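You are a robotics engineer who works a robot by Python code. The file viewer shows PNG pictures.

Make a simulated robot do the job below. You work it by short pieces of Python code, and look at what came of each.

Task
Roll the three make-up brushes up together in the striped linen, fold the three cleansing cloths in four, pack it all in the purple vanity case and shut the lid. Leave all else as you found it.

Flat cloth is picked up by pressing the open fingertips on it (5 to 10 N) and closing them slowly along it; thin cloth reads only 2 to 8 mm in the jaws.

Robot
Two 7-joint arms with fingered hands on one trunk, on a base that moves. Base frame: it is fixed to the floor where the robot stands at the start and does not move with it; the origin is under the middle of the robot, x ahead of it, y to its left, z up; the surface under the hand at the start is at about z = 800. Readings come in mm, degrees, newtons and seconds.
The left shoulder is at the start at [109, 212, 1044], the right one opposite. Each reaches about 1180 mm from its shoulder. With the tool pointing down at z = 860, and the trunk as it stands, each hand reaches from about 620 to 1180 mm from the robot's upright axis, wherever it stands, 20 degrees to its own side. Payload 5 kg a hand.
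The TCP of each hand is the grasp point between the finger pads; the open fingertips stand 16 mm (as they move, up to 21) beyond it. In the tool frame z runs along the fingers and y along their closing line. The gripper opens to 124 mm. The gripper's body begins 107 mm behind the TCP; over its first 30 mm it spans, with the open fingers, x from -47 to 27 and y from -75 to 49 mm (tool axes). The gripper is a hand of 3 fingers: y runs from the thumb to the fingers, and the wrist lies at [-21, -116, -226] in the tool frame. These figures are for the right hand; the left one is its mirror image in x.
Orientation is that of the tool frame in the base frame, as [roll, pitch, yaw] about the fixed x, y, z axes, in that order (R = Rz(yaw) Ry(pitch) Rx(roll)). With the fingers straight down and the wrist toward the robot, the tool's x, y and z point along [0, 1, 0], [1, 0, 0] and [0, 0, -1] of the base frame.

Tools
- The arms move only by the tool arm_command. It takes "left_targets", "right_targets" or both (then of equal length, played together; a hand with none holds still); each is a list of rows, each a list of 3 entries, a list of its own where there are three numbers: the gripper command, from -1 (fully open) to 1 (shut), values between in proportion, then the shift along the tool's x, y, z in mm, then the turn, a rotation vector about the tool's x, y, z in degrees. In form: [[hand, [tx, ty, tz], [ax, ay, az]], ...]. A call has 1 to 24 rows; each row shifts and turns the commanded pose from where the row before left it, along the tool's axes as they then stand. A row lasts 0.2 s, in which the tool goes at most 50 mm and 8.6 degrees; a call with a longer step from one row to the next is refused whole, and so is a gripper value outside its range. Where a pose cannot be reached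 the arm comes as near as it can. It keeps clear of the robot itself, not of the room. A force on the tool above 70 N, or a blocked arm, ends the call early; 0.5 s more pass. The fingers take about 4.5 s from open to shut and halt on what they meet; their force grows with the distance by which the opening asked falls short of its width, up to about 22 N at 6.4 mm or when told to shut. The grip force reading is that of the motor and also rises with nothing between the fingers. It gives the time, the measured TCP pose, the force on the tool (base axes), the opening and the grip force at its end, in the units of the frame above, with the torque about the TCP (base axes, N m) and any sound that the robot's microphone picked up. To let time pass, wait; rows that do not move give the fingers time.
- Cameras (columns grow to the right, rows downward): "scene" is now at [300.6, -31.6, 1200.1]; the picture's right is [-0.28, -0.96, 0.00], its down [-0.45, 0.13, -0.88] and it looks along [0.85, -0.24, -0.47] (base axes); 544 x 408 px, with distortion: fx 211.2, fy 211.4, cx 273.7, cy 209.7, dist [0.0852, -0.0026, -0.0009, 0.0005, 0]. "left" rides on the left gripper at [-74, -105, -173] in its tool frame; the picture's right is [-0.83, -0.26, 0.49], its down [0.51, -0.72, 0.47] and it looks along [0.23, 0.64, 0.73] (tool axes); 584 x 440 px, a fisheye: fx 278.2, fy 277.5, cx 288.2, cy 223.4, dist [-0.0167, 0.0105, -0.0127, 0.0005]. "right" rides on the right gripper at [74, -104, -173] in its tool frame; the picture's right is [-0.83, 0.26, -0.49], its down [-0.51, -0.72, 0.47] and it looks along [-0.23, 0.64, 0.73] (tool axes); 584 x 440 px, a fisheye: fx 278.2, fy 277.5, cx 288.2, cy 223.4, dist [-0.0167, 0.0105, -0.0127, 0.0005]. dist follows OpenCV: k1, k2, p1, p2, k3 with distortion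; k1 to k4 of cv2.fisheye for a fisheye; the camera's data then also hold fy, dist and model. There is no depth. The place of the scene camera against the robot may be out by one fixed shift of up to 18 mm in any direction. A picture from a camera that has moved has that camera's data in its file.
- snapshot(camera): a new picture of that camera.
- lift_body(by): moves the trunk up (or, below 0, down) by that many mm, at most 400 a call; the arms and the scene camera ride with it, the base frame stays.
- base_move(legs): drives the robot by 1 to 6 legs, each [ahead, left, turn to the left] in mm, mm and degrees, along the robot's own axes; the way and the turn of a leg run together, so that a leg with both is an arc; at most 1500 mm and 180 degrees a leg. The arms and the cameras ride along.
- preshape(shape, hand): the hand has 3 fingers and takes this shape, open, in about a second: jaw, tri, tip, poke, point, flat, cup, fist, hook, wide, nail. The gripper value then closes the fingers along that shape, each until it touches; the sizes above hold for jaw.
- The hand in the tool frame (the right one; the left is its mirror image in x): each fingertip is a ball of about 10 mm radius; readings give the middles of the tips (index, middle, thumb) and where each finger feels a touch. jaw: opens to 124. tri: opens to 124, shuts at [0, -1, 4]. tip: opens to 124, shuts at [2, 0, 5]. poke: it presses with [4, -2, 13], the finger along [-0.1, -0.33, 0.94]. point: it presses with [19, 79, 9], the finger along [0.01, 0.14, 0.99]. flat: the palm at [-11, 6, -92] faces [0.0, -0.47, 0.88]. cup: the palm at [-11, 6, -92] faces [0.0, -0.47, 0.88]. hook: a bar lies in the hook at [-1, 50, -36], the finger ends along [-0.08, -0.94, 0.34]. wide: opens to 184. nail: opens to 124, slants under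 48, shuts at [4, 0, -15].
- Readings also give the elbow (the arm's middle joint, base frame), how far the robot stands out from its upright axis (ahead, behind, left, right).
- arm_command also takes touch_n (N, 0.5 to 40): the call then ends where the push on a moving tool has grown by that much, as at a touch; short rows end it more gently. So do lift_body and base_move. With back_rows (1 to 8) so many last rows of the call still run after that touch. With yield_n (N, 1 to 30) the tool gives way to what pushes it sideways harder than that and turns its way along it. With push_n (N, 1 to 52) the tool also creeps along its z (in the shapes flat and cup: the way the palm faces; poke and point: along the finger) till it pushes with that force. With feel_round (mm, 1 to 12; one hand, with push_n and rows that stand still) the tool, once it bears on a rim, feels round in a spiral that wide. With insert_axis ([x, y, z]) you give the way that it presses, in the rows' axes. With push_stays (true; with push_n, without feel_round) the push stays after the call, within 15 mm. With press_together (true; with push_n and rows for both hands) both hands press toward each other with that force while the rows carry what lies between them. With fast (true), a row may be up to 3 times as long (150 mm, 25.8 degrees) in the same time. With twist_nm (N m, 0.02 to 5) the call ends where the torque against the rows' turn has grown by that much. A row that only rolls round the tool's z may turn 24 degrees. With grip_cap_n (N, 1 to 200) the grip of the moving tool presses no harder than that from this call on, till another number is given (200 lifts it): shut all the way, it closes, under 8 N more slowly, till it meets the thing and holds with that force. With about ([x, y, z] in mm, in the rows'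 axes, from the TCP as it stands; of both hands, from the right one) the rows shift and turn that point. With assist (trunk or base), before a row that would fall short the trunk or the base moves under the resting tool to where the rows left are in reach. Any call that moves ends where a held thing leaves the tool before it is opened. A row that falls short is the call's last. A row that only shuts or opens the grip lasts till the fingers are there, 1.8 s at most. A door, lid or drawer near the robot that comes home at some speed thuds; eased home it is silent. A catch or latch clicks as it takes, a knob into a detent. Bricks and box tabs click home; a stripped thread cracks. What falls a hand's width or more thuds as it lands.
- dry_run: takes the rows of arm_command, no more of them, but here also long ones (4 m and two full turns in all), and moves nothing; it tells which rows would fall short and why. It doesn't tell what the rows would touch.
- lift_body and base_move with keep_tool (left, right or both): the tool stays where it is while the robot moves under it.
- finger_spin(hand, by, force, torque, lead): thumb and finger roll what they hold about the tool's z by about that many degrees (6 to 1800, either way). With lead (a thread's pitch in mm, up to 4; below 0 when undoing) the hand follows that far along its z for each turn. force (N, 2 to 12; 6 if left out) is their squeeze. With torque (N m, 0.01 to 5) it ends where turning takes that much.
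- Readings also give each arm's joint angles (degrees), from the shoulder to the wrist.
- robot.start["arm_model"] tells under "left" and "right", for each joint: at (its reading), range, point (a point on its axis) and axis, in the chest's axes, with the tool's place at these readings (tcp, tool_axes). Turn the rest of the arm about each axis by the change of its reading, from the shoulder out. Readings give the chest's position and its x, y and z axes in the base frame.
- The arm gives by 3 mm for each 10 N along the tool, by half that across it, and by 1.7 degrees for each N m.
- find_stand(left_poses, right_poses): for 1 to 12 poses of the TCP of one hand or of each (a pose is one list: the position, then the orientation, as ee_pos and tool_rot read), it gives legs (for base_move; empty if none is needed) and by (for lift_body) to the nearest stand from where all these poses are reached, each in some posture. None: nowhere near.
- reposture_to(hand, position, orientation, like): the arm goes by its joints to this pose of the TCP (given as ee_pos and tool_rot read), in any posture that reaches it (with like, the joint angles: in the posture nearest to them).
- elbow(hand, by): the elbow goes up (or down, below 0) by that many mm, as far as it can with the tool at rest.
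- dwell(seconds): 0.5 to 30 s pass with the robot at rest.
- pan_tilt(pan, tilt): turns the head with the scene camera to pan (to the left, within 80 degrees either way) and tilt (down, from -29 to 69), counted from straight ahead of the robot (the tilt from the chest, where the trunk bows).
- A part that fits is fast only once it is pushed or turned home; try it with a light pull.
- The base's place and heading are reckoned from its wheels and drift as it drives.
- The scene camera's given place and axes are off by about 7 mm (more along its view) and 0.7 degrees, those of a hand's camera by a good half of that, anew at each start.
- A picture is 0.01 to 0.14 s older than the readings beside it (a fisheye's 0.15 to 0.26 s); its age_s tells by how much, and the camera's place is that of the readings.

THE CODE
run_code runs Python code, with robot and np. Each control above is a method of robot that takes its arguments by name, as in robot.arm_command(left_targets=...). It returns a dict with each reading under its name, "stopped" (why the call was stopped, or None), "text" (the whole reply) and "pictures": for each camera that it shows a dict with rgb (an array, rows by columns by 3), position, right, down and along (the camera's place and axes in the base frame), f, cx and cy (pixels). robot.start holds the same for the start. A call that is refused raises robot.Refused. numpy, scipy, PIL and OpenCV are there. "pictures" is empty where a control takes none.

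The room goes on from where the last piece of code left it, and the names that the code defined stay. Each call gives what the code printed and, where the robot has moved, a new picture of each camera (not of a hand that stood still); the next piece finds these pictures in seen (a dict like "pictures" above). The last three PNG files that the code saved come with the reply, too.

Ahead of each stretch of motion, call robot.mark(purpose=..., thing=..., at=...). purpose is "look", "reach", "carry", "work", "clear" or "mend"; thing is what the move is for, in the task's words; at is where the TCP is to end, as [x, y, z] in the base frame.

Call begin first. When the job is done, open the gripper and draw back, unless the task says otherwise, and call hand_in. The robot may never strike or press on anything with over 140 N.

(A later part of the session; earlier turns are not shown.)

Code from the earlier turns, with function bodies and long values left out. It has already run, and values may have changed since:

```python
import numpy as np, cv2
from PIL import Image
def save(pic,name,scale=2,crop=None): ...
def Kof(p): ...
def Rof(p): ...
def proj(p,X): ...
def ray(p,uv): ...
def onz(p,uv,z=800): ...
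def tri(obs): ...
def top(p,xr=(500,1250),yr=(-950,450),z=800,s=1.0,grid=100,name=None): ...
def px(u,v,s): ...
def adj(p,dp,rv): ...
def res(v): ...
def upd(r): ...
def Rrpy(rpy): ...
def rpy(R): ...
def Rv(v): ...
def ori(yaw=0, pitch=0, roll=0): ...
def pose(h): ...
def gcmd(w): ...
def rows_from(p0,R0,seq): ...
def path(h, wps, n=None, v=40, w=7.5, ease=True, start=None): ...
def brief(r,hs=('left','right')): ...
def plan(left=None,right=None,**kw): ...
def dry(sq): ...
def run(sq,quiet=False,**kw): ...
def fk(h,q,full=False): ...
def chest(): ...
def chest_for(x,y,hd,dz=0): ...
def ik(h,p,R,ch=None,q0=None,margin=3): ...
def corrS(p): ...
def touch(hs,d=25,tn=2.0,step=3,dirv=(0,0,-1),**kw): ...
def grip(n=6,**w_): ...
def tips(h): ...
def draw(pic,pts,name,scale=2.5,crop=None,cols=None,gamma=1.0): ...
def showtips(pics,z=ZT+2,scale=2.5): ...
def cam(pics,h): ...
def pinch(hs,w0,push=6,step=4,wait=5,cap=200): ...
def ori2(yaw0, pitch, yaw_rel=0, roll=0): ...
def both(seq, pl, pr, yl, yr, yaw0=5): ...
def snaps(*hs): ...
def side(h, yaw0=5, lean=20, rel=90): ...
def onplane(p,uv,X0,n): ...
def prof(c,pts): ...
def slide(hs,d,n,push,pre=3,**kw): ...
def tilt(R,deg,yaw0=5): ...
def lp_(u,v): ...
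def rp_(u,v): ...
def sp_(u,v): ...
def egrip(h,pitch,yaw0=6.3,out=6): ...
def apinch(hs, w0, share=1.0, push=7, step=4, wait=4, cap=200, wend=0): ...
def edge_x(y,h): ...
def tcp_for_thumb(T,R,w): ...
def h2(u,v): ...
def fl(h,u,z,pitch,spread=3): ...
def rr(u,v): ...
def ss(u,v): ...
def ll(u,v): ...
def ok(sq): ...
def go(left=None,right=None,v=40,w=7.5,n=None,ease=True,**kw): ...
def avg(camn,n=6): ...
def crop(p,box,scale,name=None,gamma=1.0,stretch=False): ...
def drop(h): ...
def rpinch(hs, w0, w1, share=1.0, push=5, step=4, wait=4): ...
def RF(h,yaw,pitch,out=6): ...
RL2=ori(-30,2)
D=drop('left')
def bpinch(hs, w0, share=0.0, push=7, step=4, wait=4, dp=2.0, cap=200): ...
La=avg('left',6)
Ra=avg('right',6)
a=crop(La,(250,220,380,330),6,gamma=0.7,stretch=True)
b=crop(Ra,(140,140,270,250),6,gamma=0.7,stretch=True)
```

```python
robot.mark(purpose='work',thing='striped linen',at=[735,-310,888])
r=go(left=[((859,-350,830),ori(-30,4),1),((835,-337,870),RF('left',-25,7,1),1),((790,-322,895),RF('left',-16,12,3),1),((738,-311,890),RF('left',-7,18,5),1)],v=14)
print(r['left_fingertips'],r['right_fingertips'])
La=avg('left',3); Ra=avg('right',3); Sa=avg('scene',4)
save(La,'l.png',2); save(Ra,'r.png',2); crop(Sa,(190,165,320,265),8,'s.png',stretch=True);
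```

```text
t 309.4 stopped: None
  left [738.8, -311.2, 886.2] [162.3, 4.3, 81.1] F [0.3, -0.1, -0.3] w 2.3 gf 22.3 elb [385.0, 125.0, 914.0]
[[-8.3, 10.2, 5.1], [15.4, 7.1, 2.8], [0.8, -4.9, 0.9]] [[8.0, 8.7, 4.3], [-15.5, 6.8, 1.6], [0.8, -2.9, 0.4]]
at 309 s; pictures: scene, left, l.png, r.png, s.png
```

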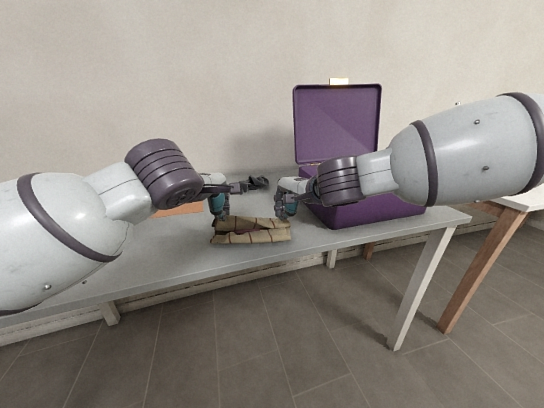

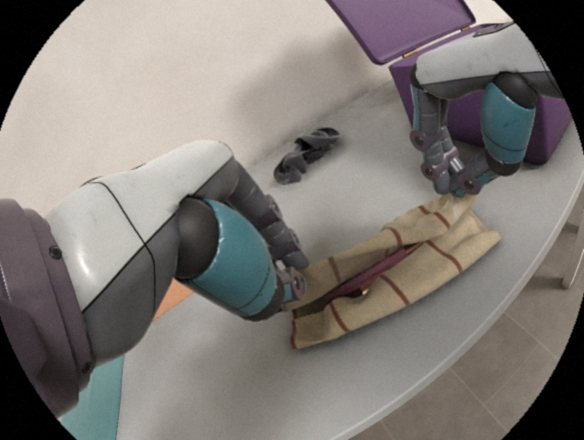

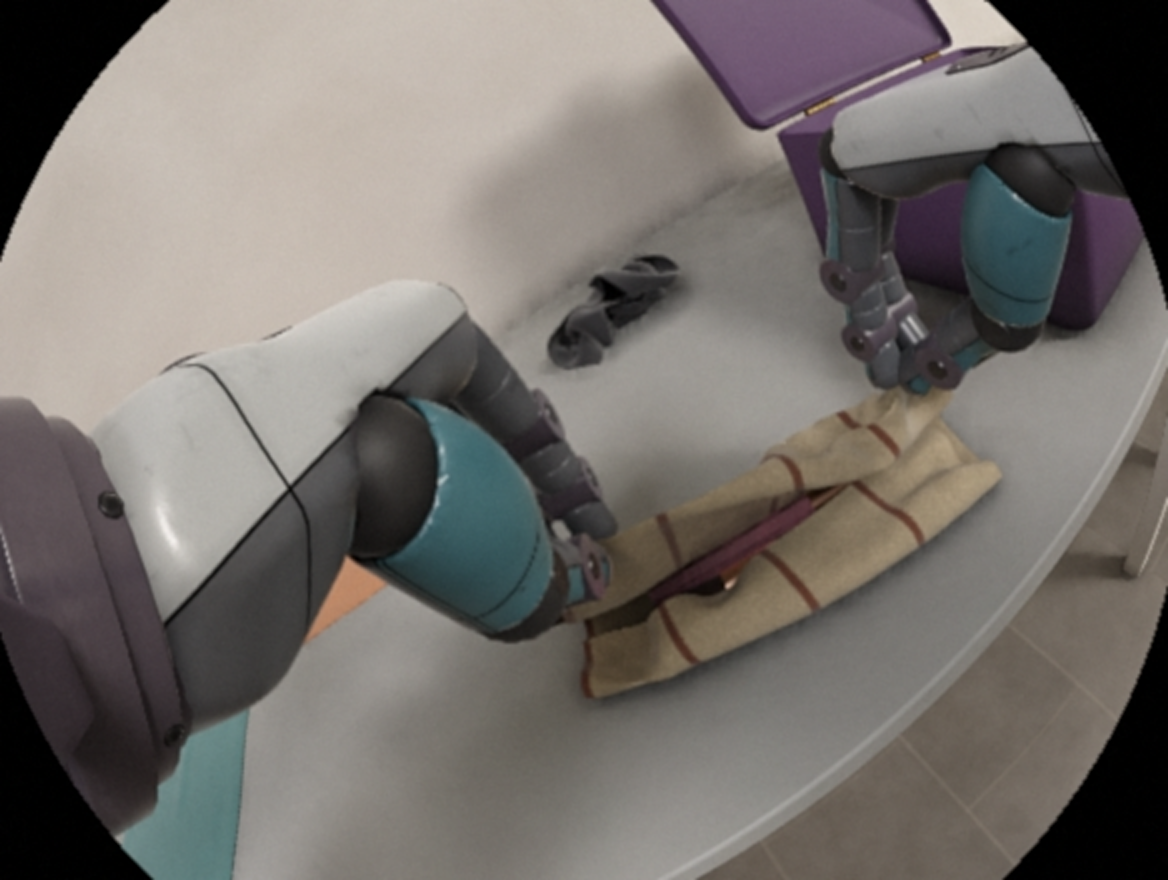

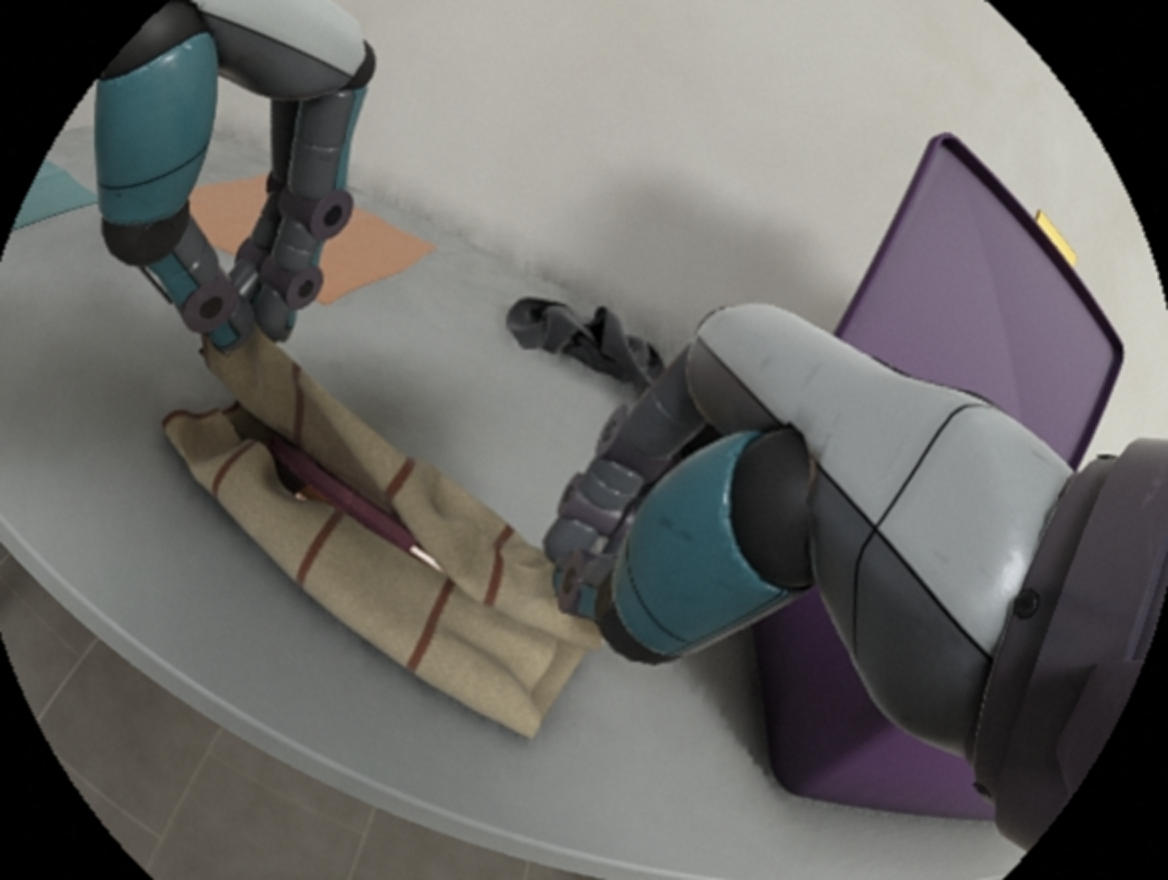

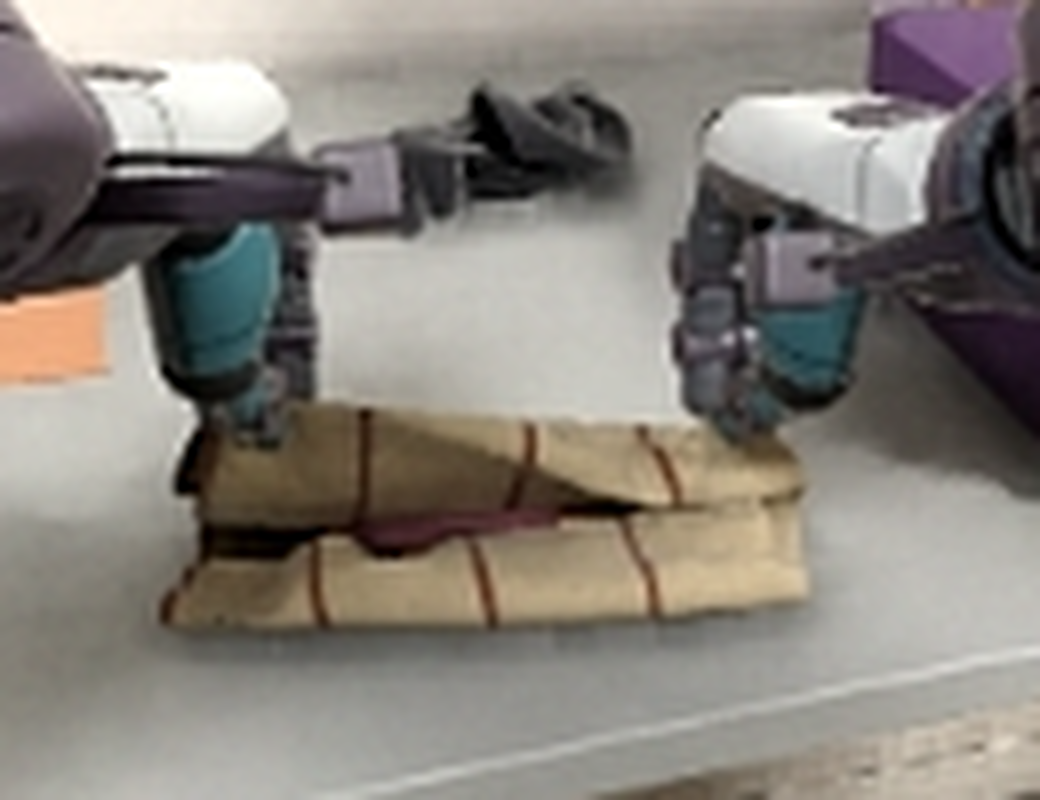

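```python
La=avg('left',8); Ra=avg('right',8)
crop(La,(280,180,510,360),5,'l.png',gamma=0.7,stretch=True); crop(Ra,(70,150,320,380),5,'r.png',gamma=0.7,stretch=True)
for a,b in [((661,515),(296,364)),((782,456),(411,461)),((799,476),(396,485)),((840,411),(508,528)),((897,452),(487,603)),((856,482),(451,582)),((921,543),(410,669)),((818,607),(299,582)),((762,552),(340,512)),((810,503),(411,546)),((1000,475),(532,738))]:
    print(tri([(La,np.array(a)/2-0.25),(Ra,np.array(b)/2-0.25)]))
```

```text
(array([ 735.2, -351.4,  881.6]), [2.2, 2.2])
(array([ 741.1, -406.6,  867.5]), [1.9, 1.9])
(array([ 731.2, -407.3,  862.2]), [1.9, 1.9])
(array([ 763.6, -451. ,  847. ]), [3.1, 3.1])
(array([ 731. , -458.4,  835.4]), [3.1, 3.1])
(array([ 747.6, -441.6,  816.6]), [2.7, 2.7])
(array([ 702.2, -445.2,  807.9]), [2.0, 2.0])
(array([ 707.5, -389.1,  808.9]), [1.8, 1.8])
(array([ 747.1, -383.1,  815.7]), [2.0, 2.0])
(array([ 756.3, -417.6,  813.8]), [2.8, 2.8])
(array([ 700.5, -500.1,  809.2]), [2.6, 2.6])
at 309 s; pictures: l.png, r.png
```

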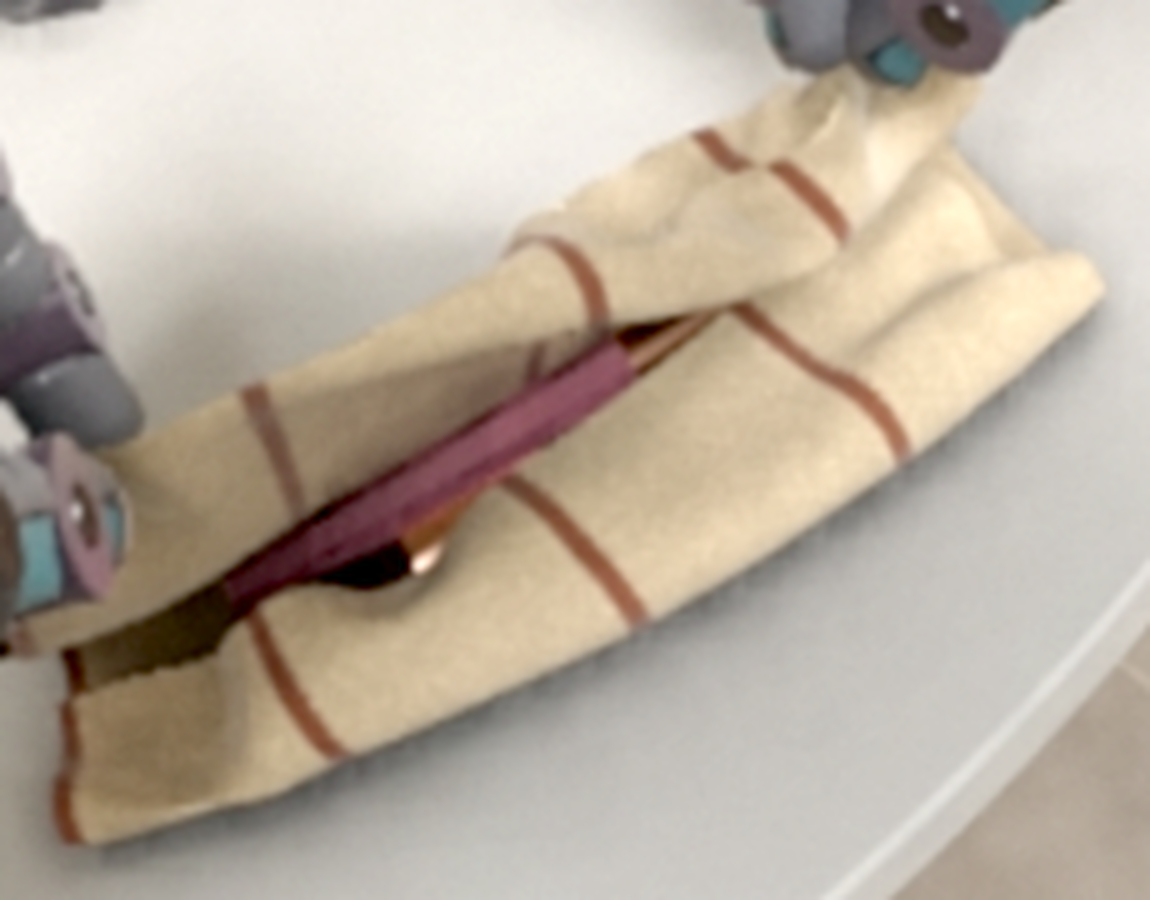

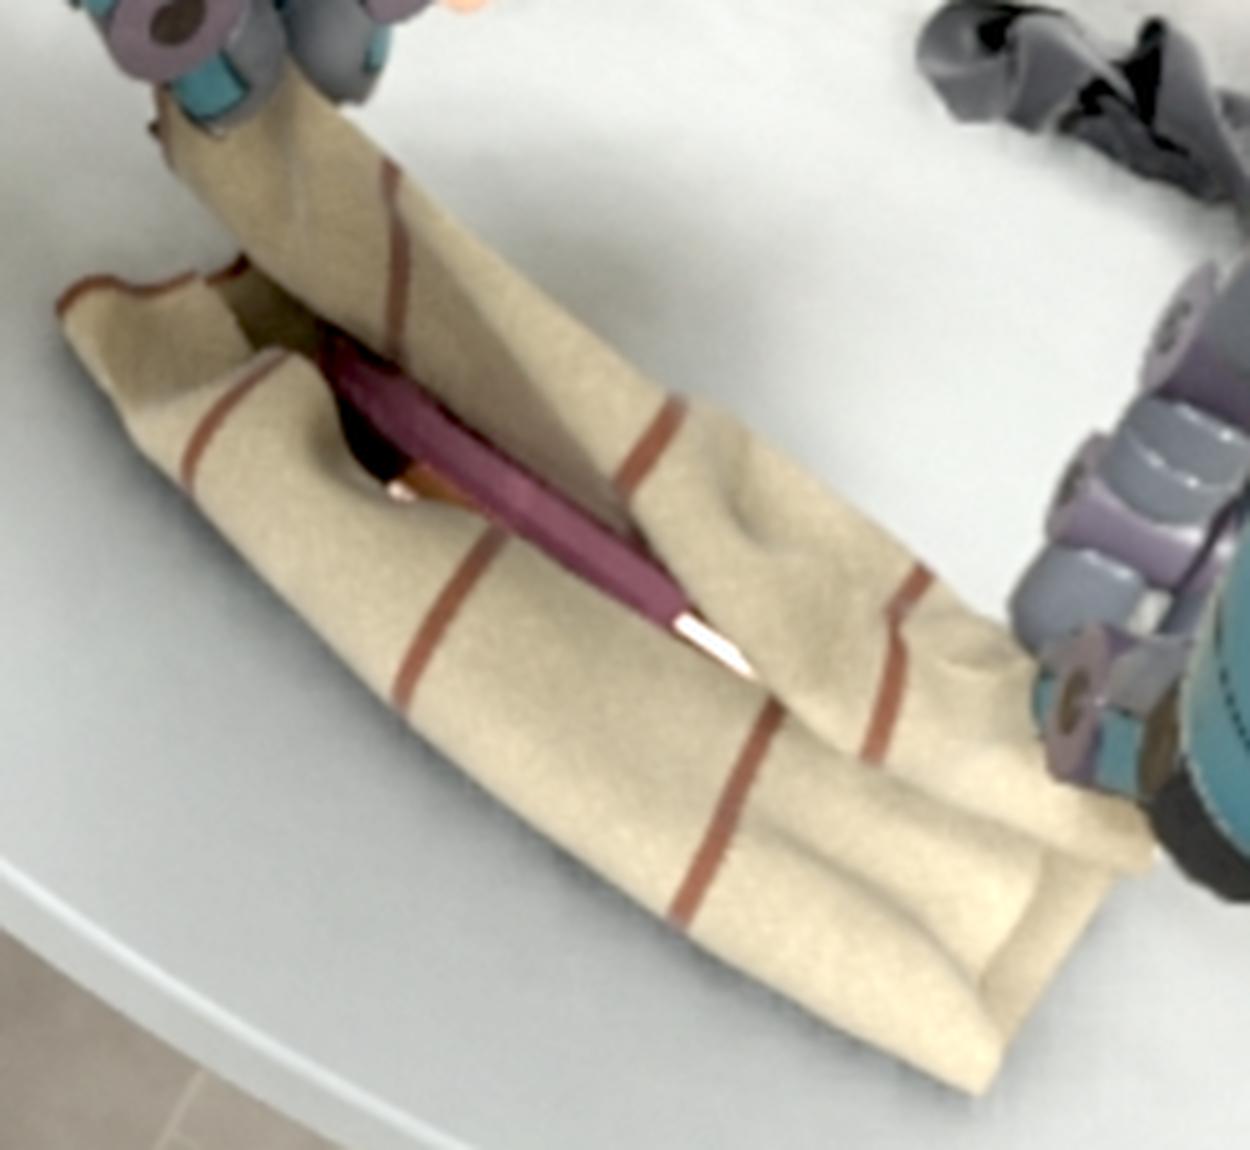

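```python
r=go(left=[((702,-306,872),RF('left',-3,22,5),1),((674,-303,850),RF('left',0,26,5),1)],
     right=[((712,-481,858),RF('right',7,22),1),((684,-481,846),RF('right',7,26),1)],v=10)
print(r['left_fingertips'],r['right_fingertips'])
La=avg('left',4); Ra=avg('right',4); Sa=avg('scene',4)
save(La,'l.png',2); save(Ra,'r.png',2); crop(Sa,(190,175,320,275),8,'s.png',stretch=True);
```

```text
t 311.8 stopped: None
  left [674.1, -303.7, 850.0] [153.8, 4.6, 88.1] F [0.0, 0.1, -0.7] w 2.3 gf 22.2 elb [353.1, 144.1, 871.8]
  right [684.1, -480.7, 845.8] [154.2, -5.5, 99.6] F [0.5, -0.1, 0.1] w 5.5 gf 21.8 elb [323.0, -931.8, 1143.9]
[[-8.3, 10.2, 5.1], [16.2, 6.6, 2.3], [0.8, -4.9, 0.9]] [[8.0, 8.7, 4.3], [-15.5, 6.8, 1.6], [0.8, -2.9, 0.4]]
at 313 s; pictures: scene, right, left, l.png, r.png, s.png
```

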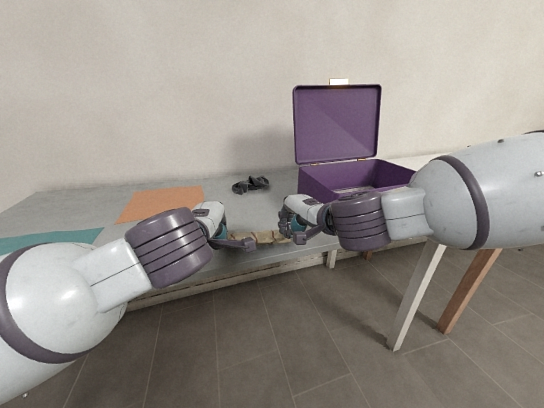

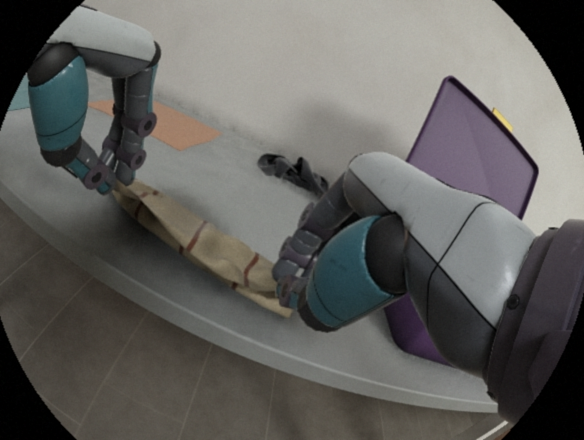

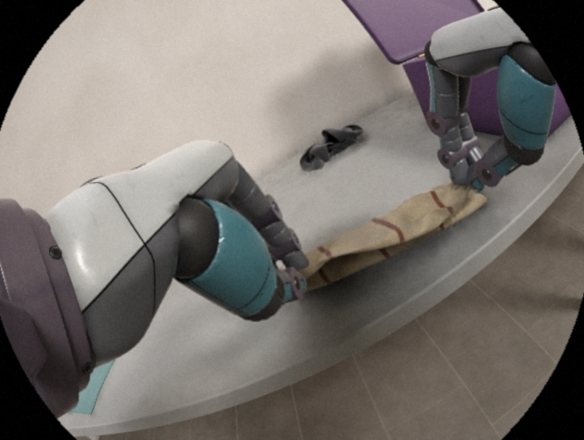

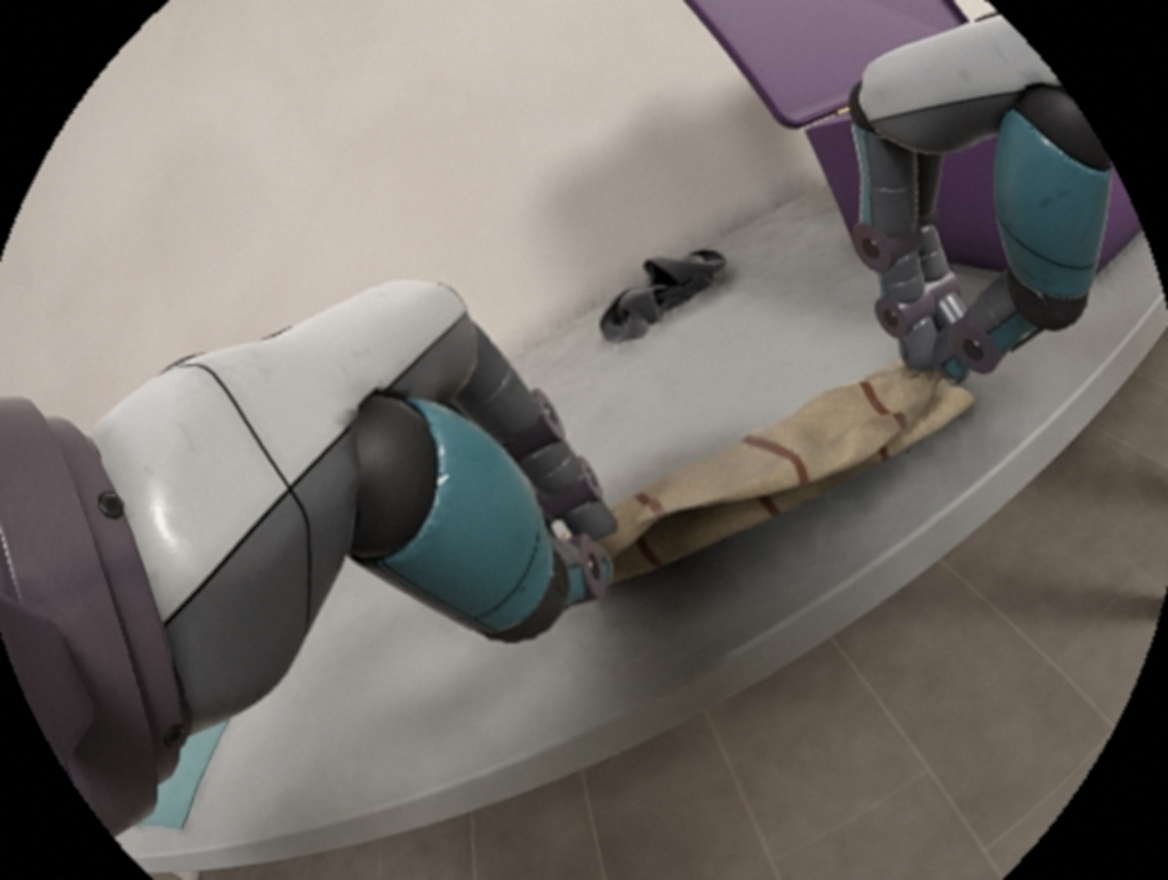

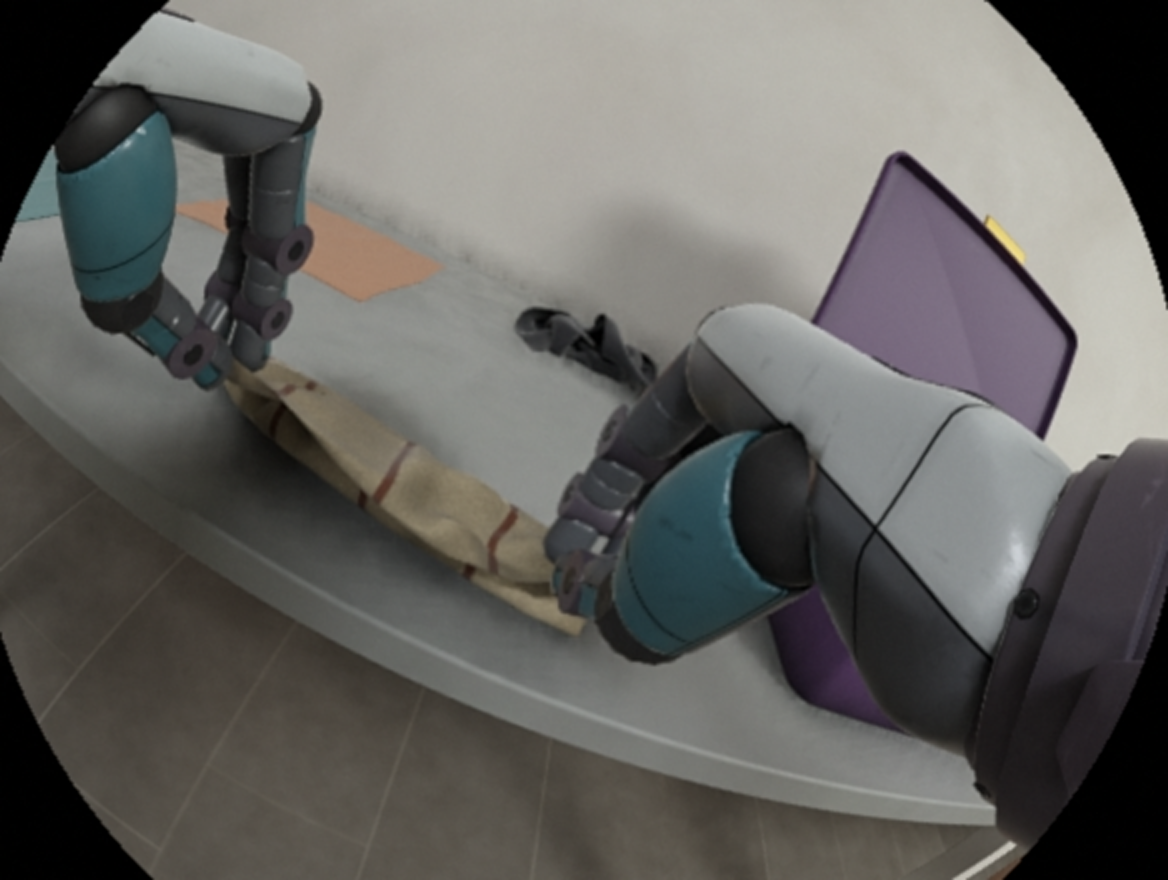

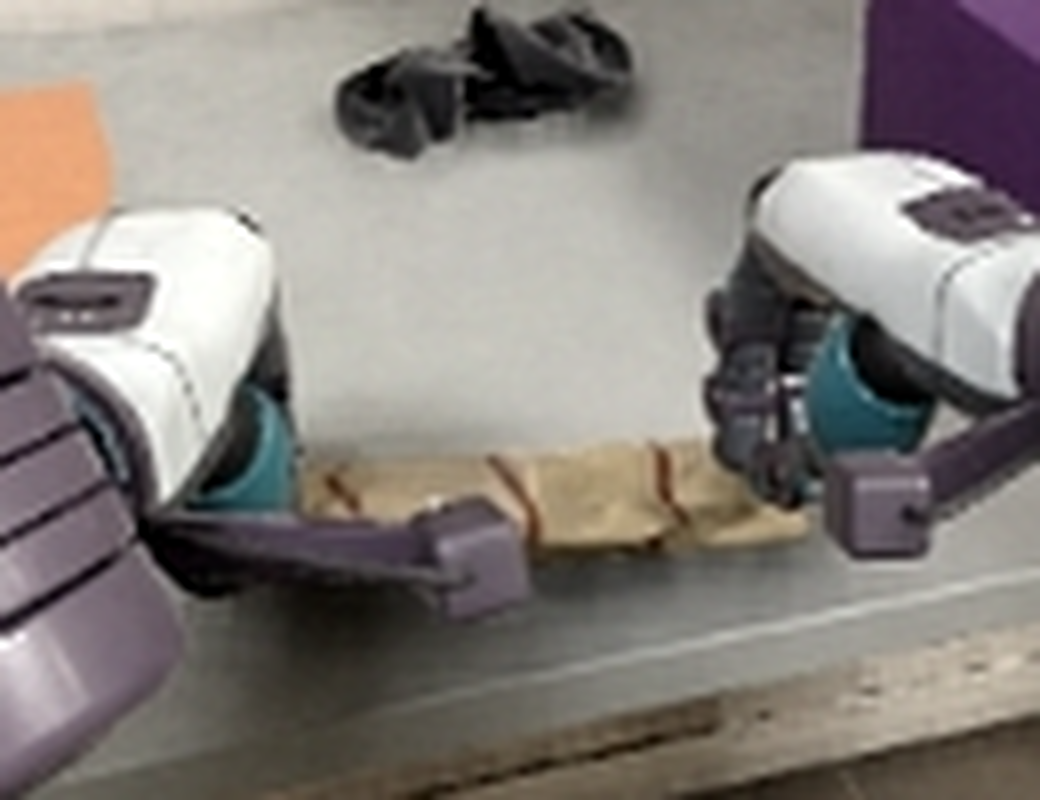

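```python
for nm,a,b in [('e3',(745,438),(411,443)),('a3',(805,482),(377,499)),('e4',(863,382),(513,506)),('a4',(903,422),(494,570)),('e2',(638,493),(314,382)),('a2',(661,514),(278,396)),('rear3',(775,513),(361,503)),('rear4',(883,460),(464,577)),('rear2',(661,566),(274,436)),('corner',(974,400),(578,632))]:
    print(nm,tri([(La,np.array(a)/2-0.25),(Ra,np.array(b)/2-0.25)]))
crop(La,(280,160,510,310),5,'l.png',gamma=0.6,stretch=True); crop(Ra,(90,160,320,330),5,'r.png',gamma=0.6,stretch=True);
```

```text
e3 (array([ 721.9, -390.8,  831.5]), [2.7, 2.7])
a3 (array([ 672.5, -399.7,  831.4]), [1.8, 1.8])
e4 (array([ 699.5, -446.1,  842.7]), [1.4, 1.4])
a4 (array([ 680.6, -451.9,  825.8]), [2.8, 2.8])
e2 (array([ 716.8, -335.6,  834.9]), [2.7, 2.7])
a2 (array([ 673.4, -344.6,  847.6]), [2.8, 2.8])
rear3 (array([ 695.5, -386.7,  806.2]), [2.0, 2.0])
rear4 (array([ 692. , -442.7,  804.4]), [2.6, 2.6])
rear2 (array([ 703.4, -329.2,  803.4]), [1.2, 1.2])
corner (array([ 687.5, -496.5,  811. ]), [1.8, 1.8])
at 313 s; pictures: l.png, r.png
```

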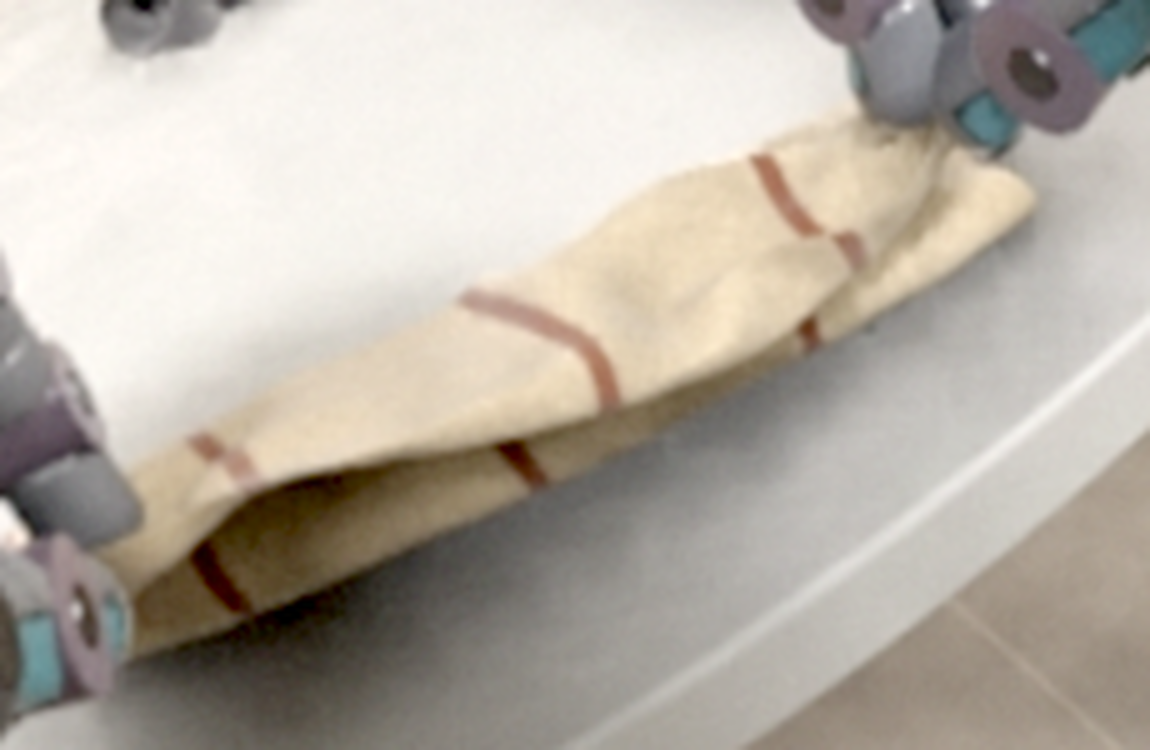

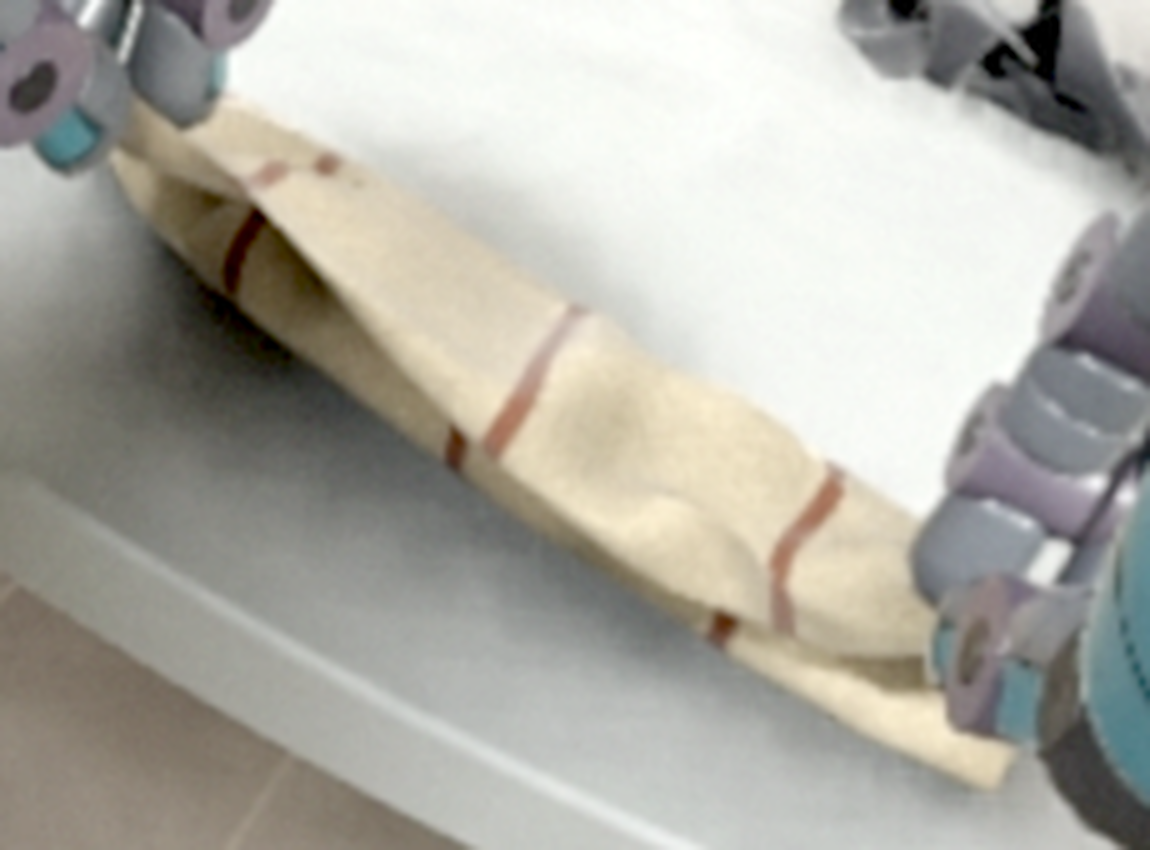

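```python
r=go(left=[((672,-303,822),RF('left',0,24,5),1)],right=[((677,-481,821),RF('right',7,24),1)],v=8)
robot.mark(purpose='clear',thing='striped linen',at=[680,-303,880])
pl,Rl=pose('left'); pr,Rr=pose('right')
r=go(left=[(pl+[-3,0,5],Rl,gcmd(26)),(pl+[-6,0,12],Rl,gcmd(26))],right=[(pr+[-3,0,5],Rr,gcmd(26)),(pr+[-6,0,12],Rr,gcmd(26))],n=5,ease=False)
r=go(left=[((668,-303,858),RF('left',0,14,5),gcmd(30)),((700,-303,880),RF('left',0,0,5),gcmd(30))],right=[((672,-481,858),RF('right',6,14),gcmd(30)),((700,-483,880),RF('right',5,0),gcmd(30))],v=18)
La=avg('left',6); Ra=avg('right',6); Sa=avg('scene',4)
save(La,'l.png',2); save(Ra,'r.png',2); crop(Sa,(190,175,320,275),8,'s.png',stretch=True);
```

```text
t 314.7 stopped: None
  left [672.2, -303.2, 822.1] [156.1, 4.8, 87.9] F [0.2, -0.2, -0.3] w 2.3 gf 22.0 elb [346.0, 145.2, 860.2]
  right [677.0, -481.0, 820.3] [155.8, -5.6, 99.4] F [0.2, 0.1, -0.2] w 5.5 gf 22.4 elb [328.0, -929.9, 1136.1]
t 316.0 stopped: None
  left [666.2, -302.6, 834.5] [156.0, 4.8, 87.9] F [-0.1, 0.0, -0.3] w 27.4 gf 0.0 elb [348.8, 147.0, 867.8]
  right [670.6, -481.1, 832.7] [155.8, -5.6, 99.4] F [0.4, -0.1, -0.3] w 25.7 gf 0.1 elb [322.3, -933.1, 1140.9]
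t 317.5 stopped: None
  left [700.1, -303.0, 879.6] [-179.9, 5.0, 89.8] F [0.0, -0.1, -0.2] w 30.6 gf 0.1 elb [403.0, 100.8, 924.0]
  right [700.4, -482.7, 880.6] [179.9, -6.1, 95.1] F [0.1, 0.1, 0.2] w 26.8 gf 0.2 elb [340.0, -880.9, 1232.1]
at 317 s; pictures: scene, right, left, l.png, r.png, s.png
```

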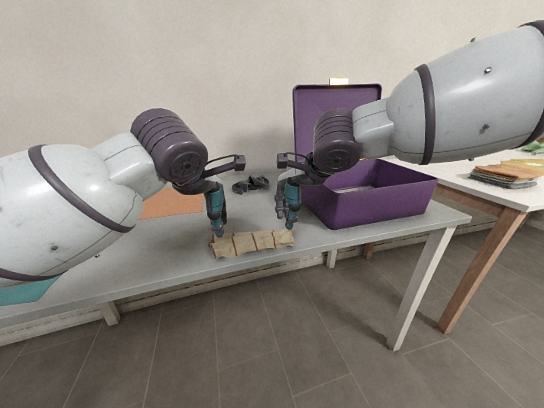

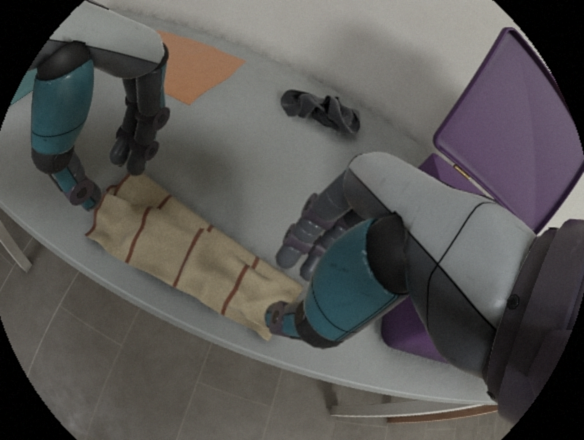

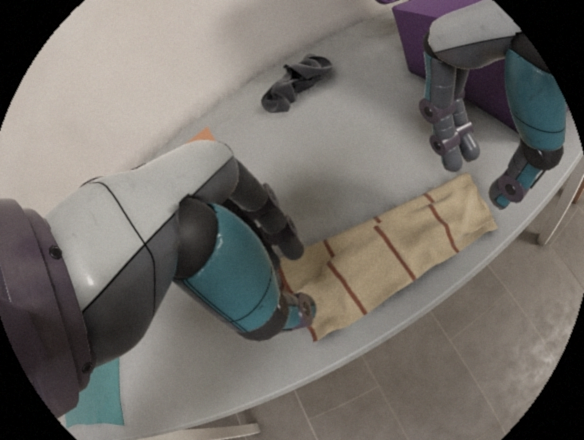

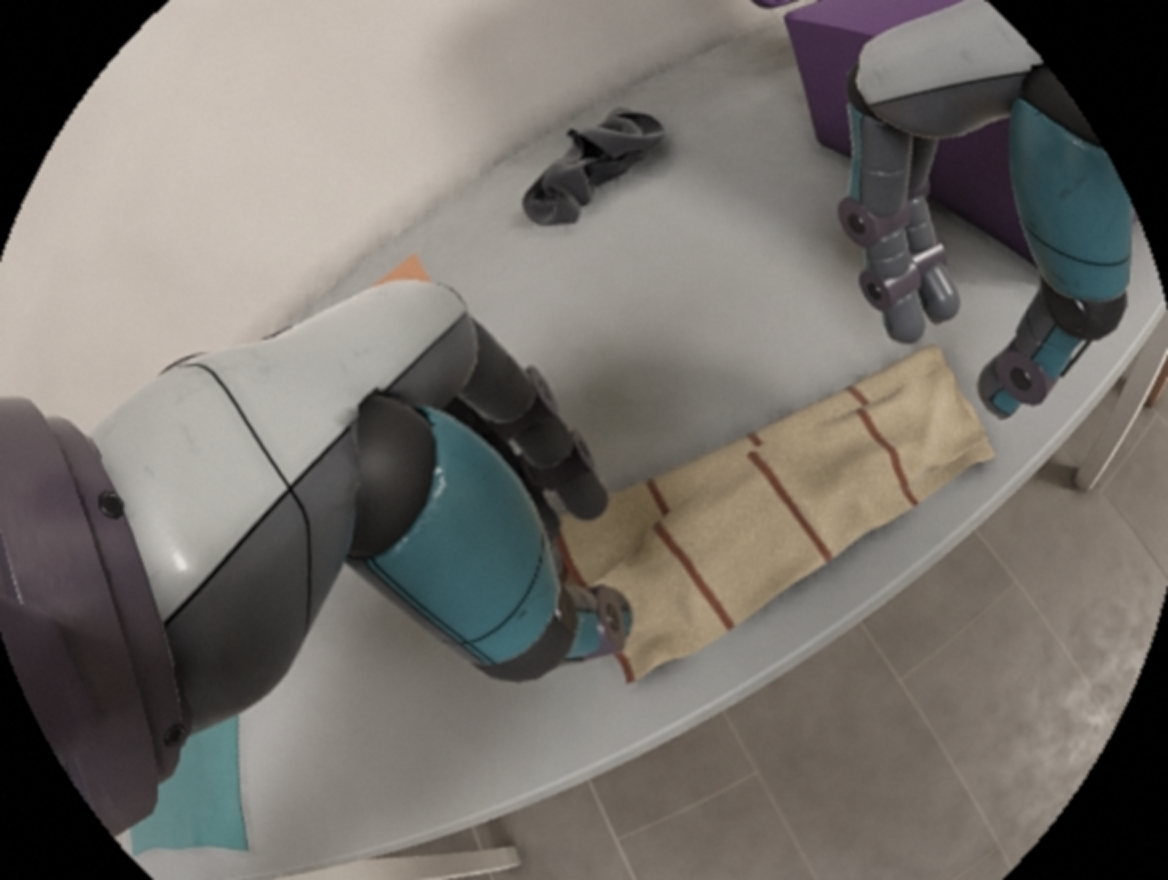

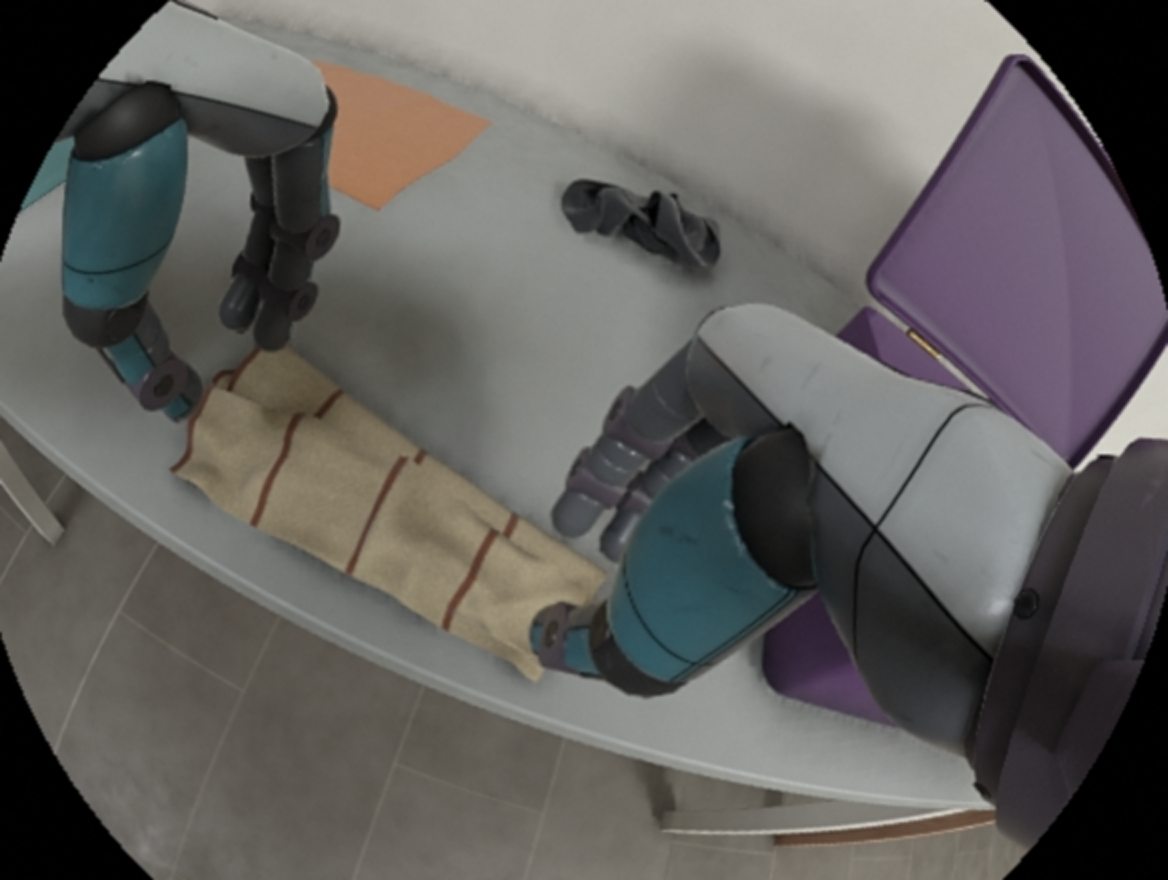

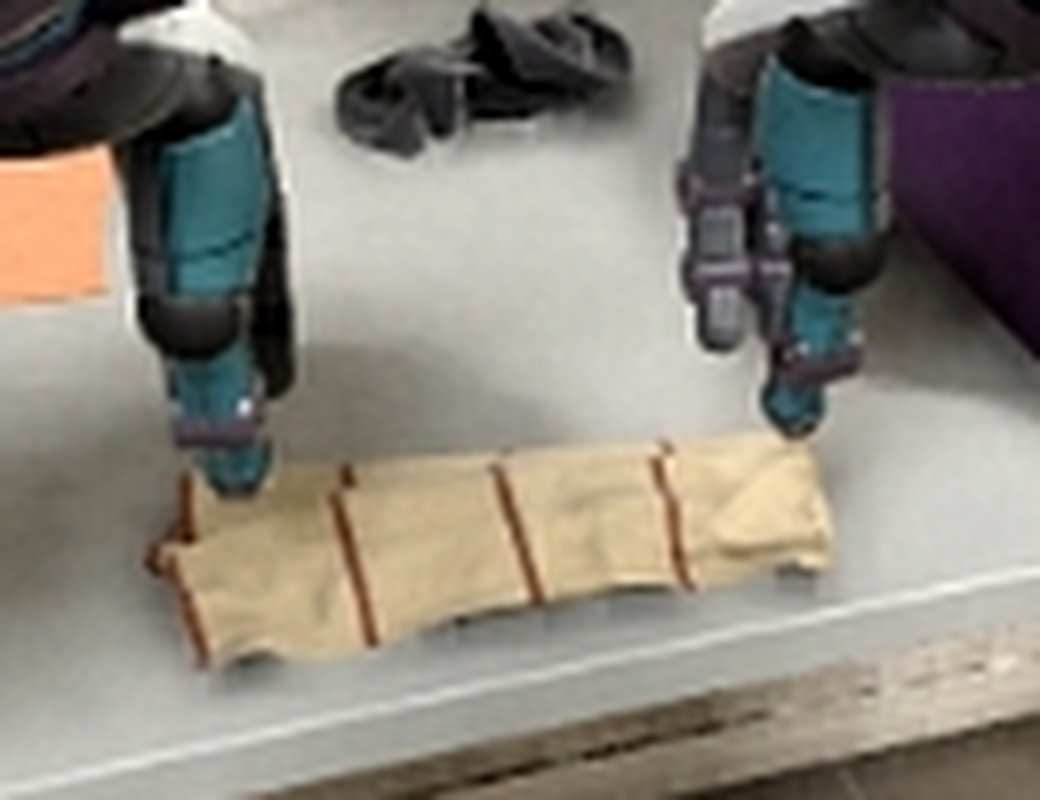

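```python
for nm,a,b in [('e2',(657,524),(297,414)),('e3',(752,453),(405,457)),('e4',(861,410),(496,531)),('a2',(731,629),(253,525)),('a3',(829,560),(349,573)),('a4',(916,504),(445,628)),('a1',(631,682),(173,470)),('a5',(994,458),(537,680)),('f2',(650,481),(339,392)),('f3',(751,434),(424,453)),('f4',(851,387),(517,514))]:
    print(nm,tri([(La,np.array(a)/2-0.25),(Ra,np.array(b)/2-0.25)]))
crop(La,(270,160,510,350),5,'l.png',gamma=0.9,stretch=True); crop(Ra,(75,160,320,350),5,'r.png',gamma=0.9,stretch=True)
a=top(La,(620,780),(-540,-250),z=815,s=3,grid=20); b=top(Ra,(620,780),(-540,-250),z=815,s=3,grid=20)
Image.fromarray(np.vstack([a,b])).save('t.png')
```

```text
e2 (array([ 721.3, -335.6,  829.8]), [3.5, 3.5])
e3 (array([ 737.5, -392. ,  822. ]), [2.5, 2.5])
e4 (array([ 726.3, -450. ,  825.5]), [2.6, 2.6])
a2 (array([ 669.6, -344.5,  799. ]), [2.2, 2.2])
a3 (array([ 674.4, -399.8,  808.2]), [2.3, 2.3])
a4 (array([ 676.9, -451.8,  805.3]), [2.6, 2.6])
a1 (array([ 665.7, -290.2,  800.8]), [1.9, 1.9])
a5 (array([ 675.3, -503.1,  804.1]), [2.0, 2.0])
f2 (array([ 752.8, -339.8,  818.2]), [3.3, 3.3])
f3 (array([ 750.3, -397.5,  816.1]), [3.5, 3.5])
f4 (array([ 743.9, -455.5,  820.6]), [2.6, 2.6])
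at 317 s; pictures: l.png, r.png, t.png
```

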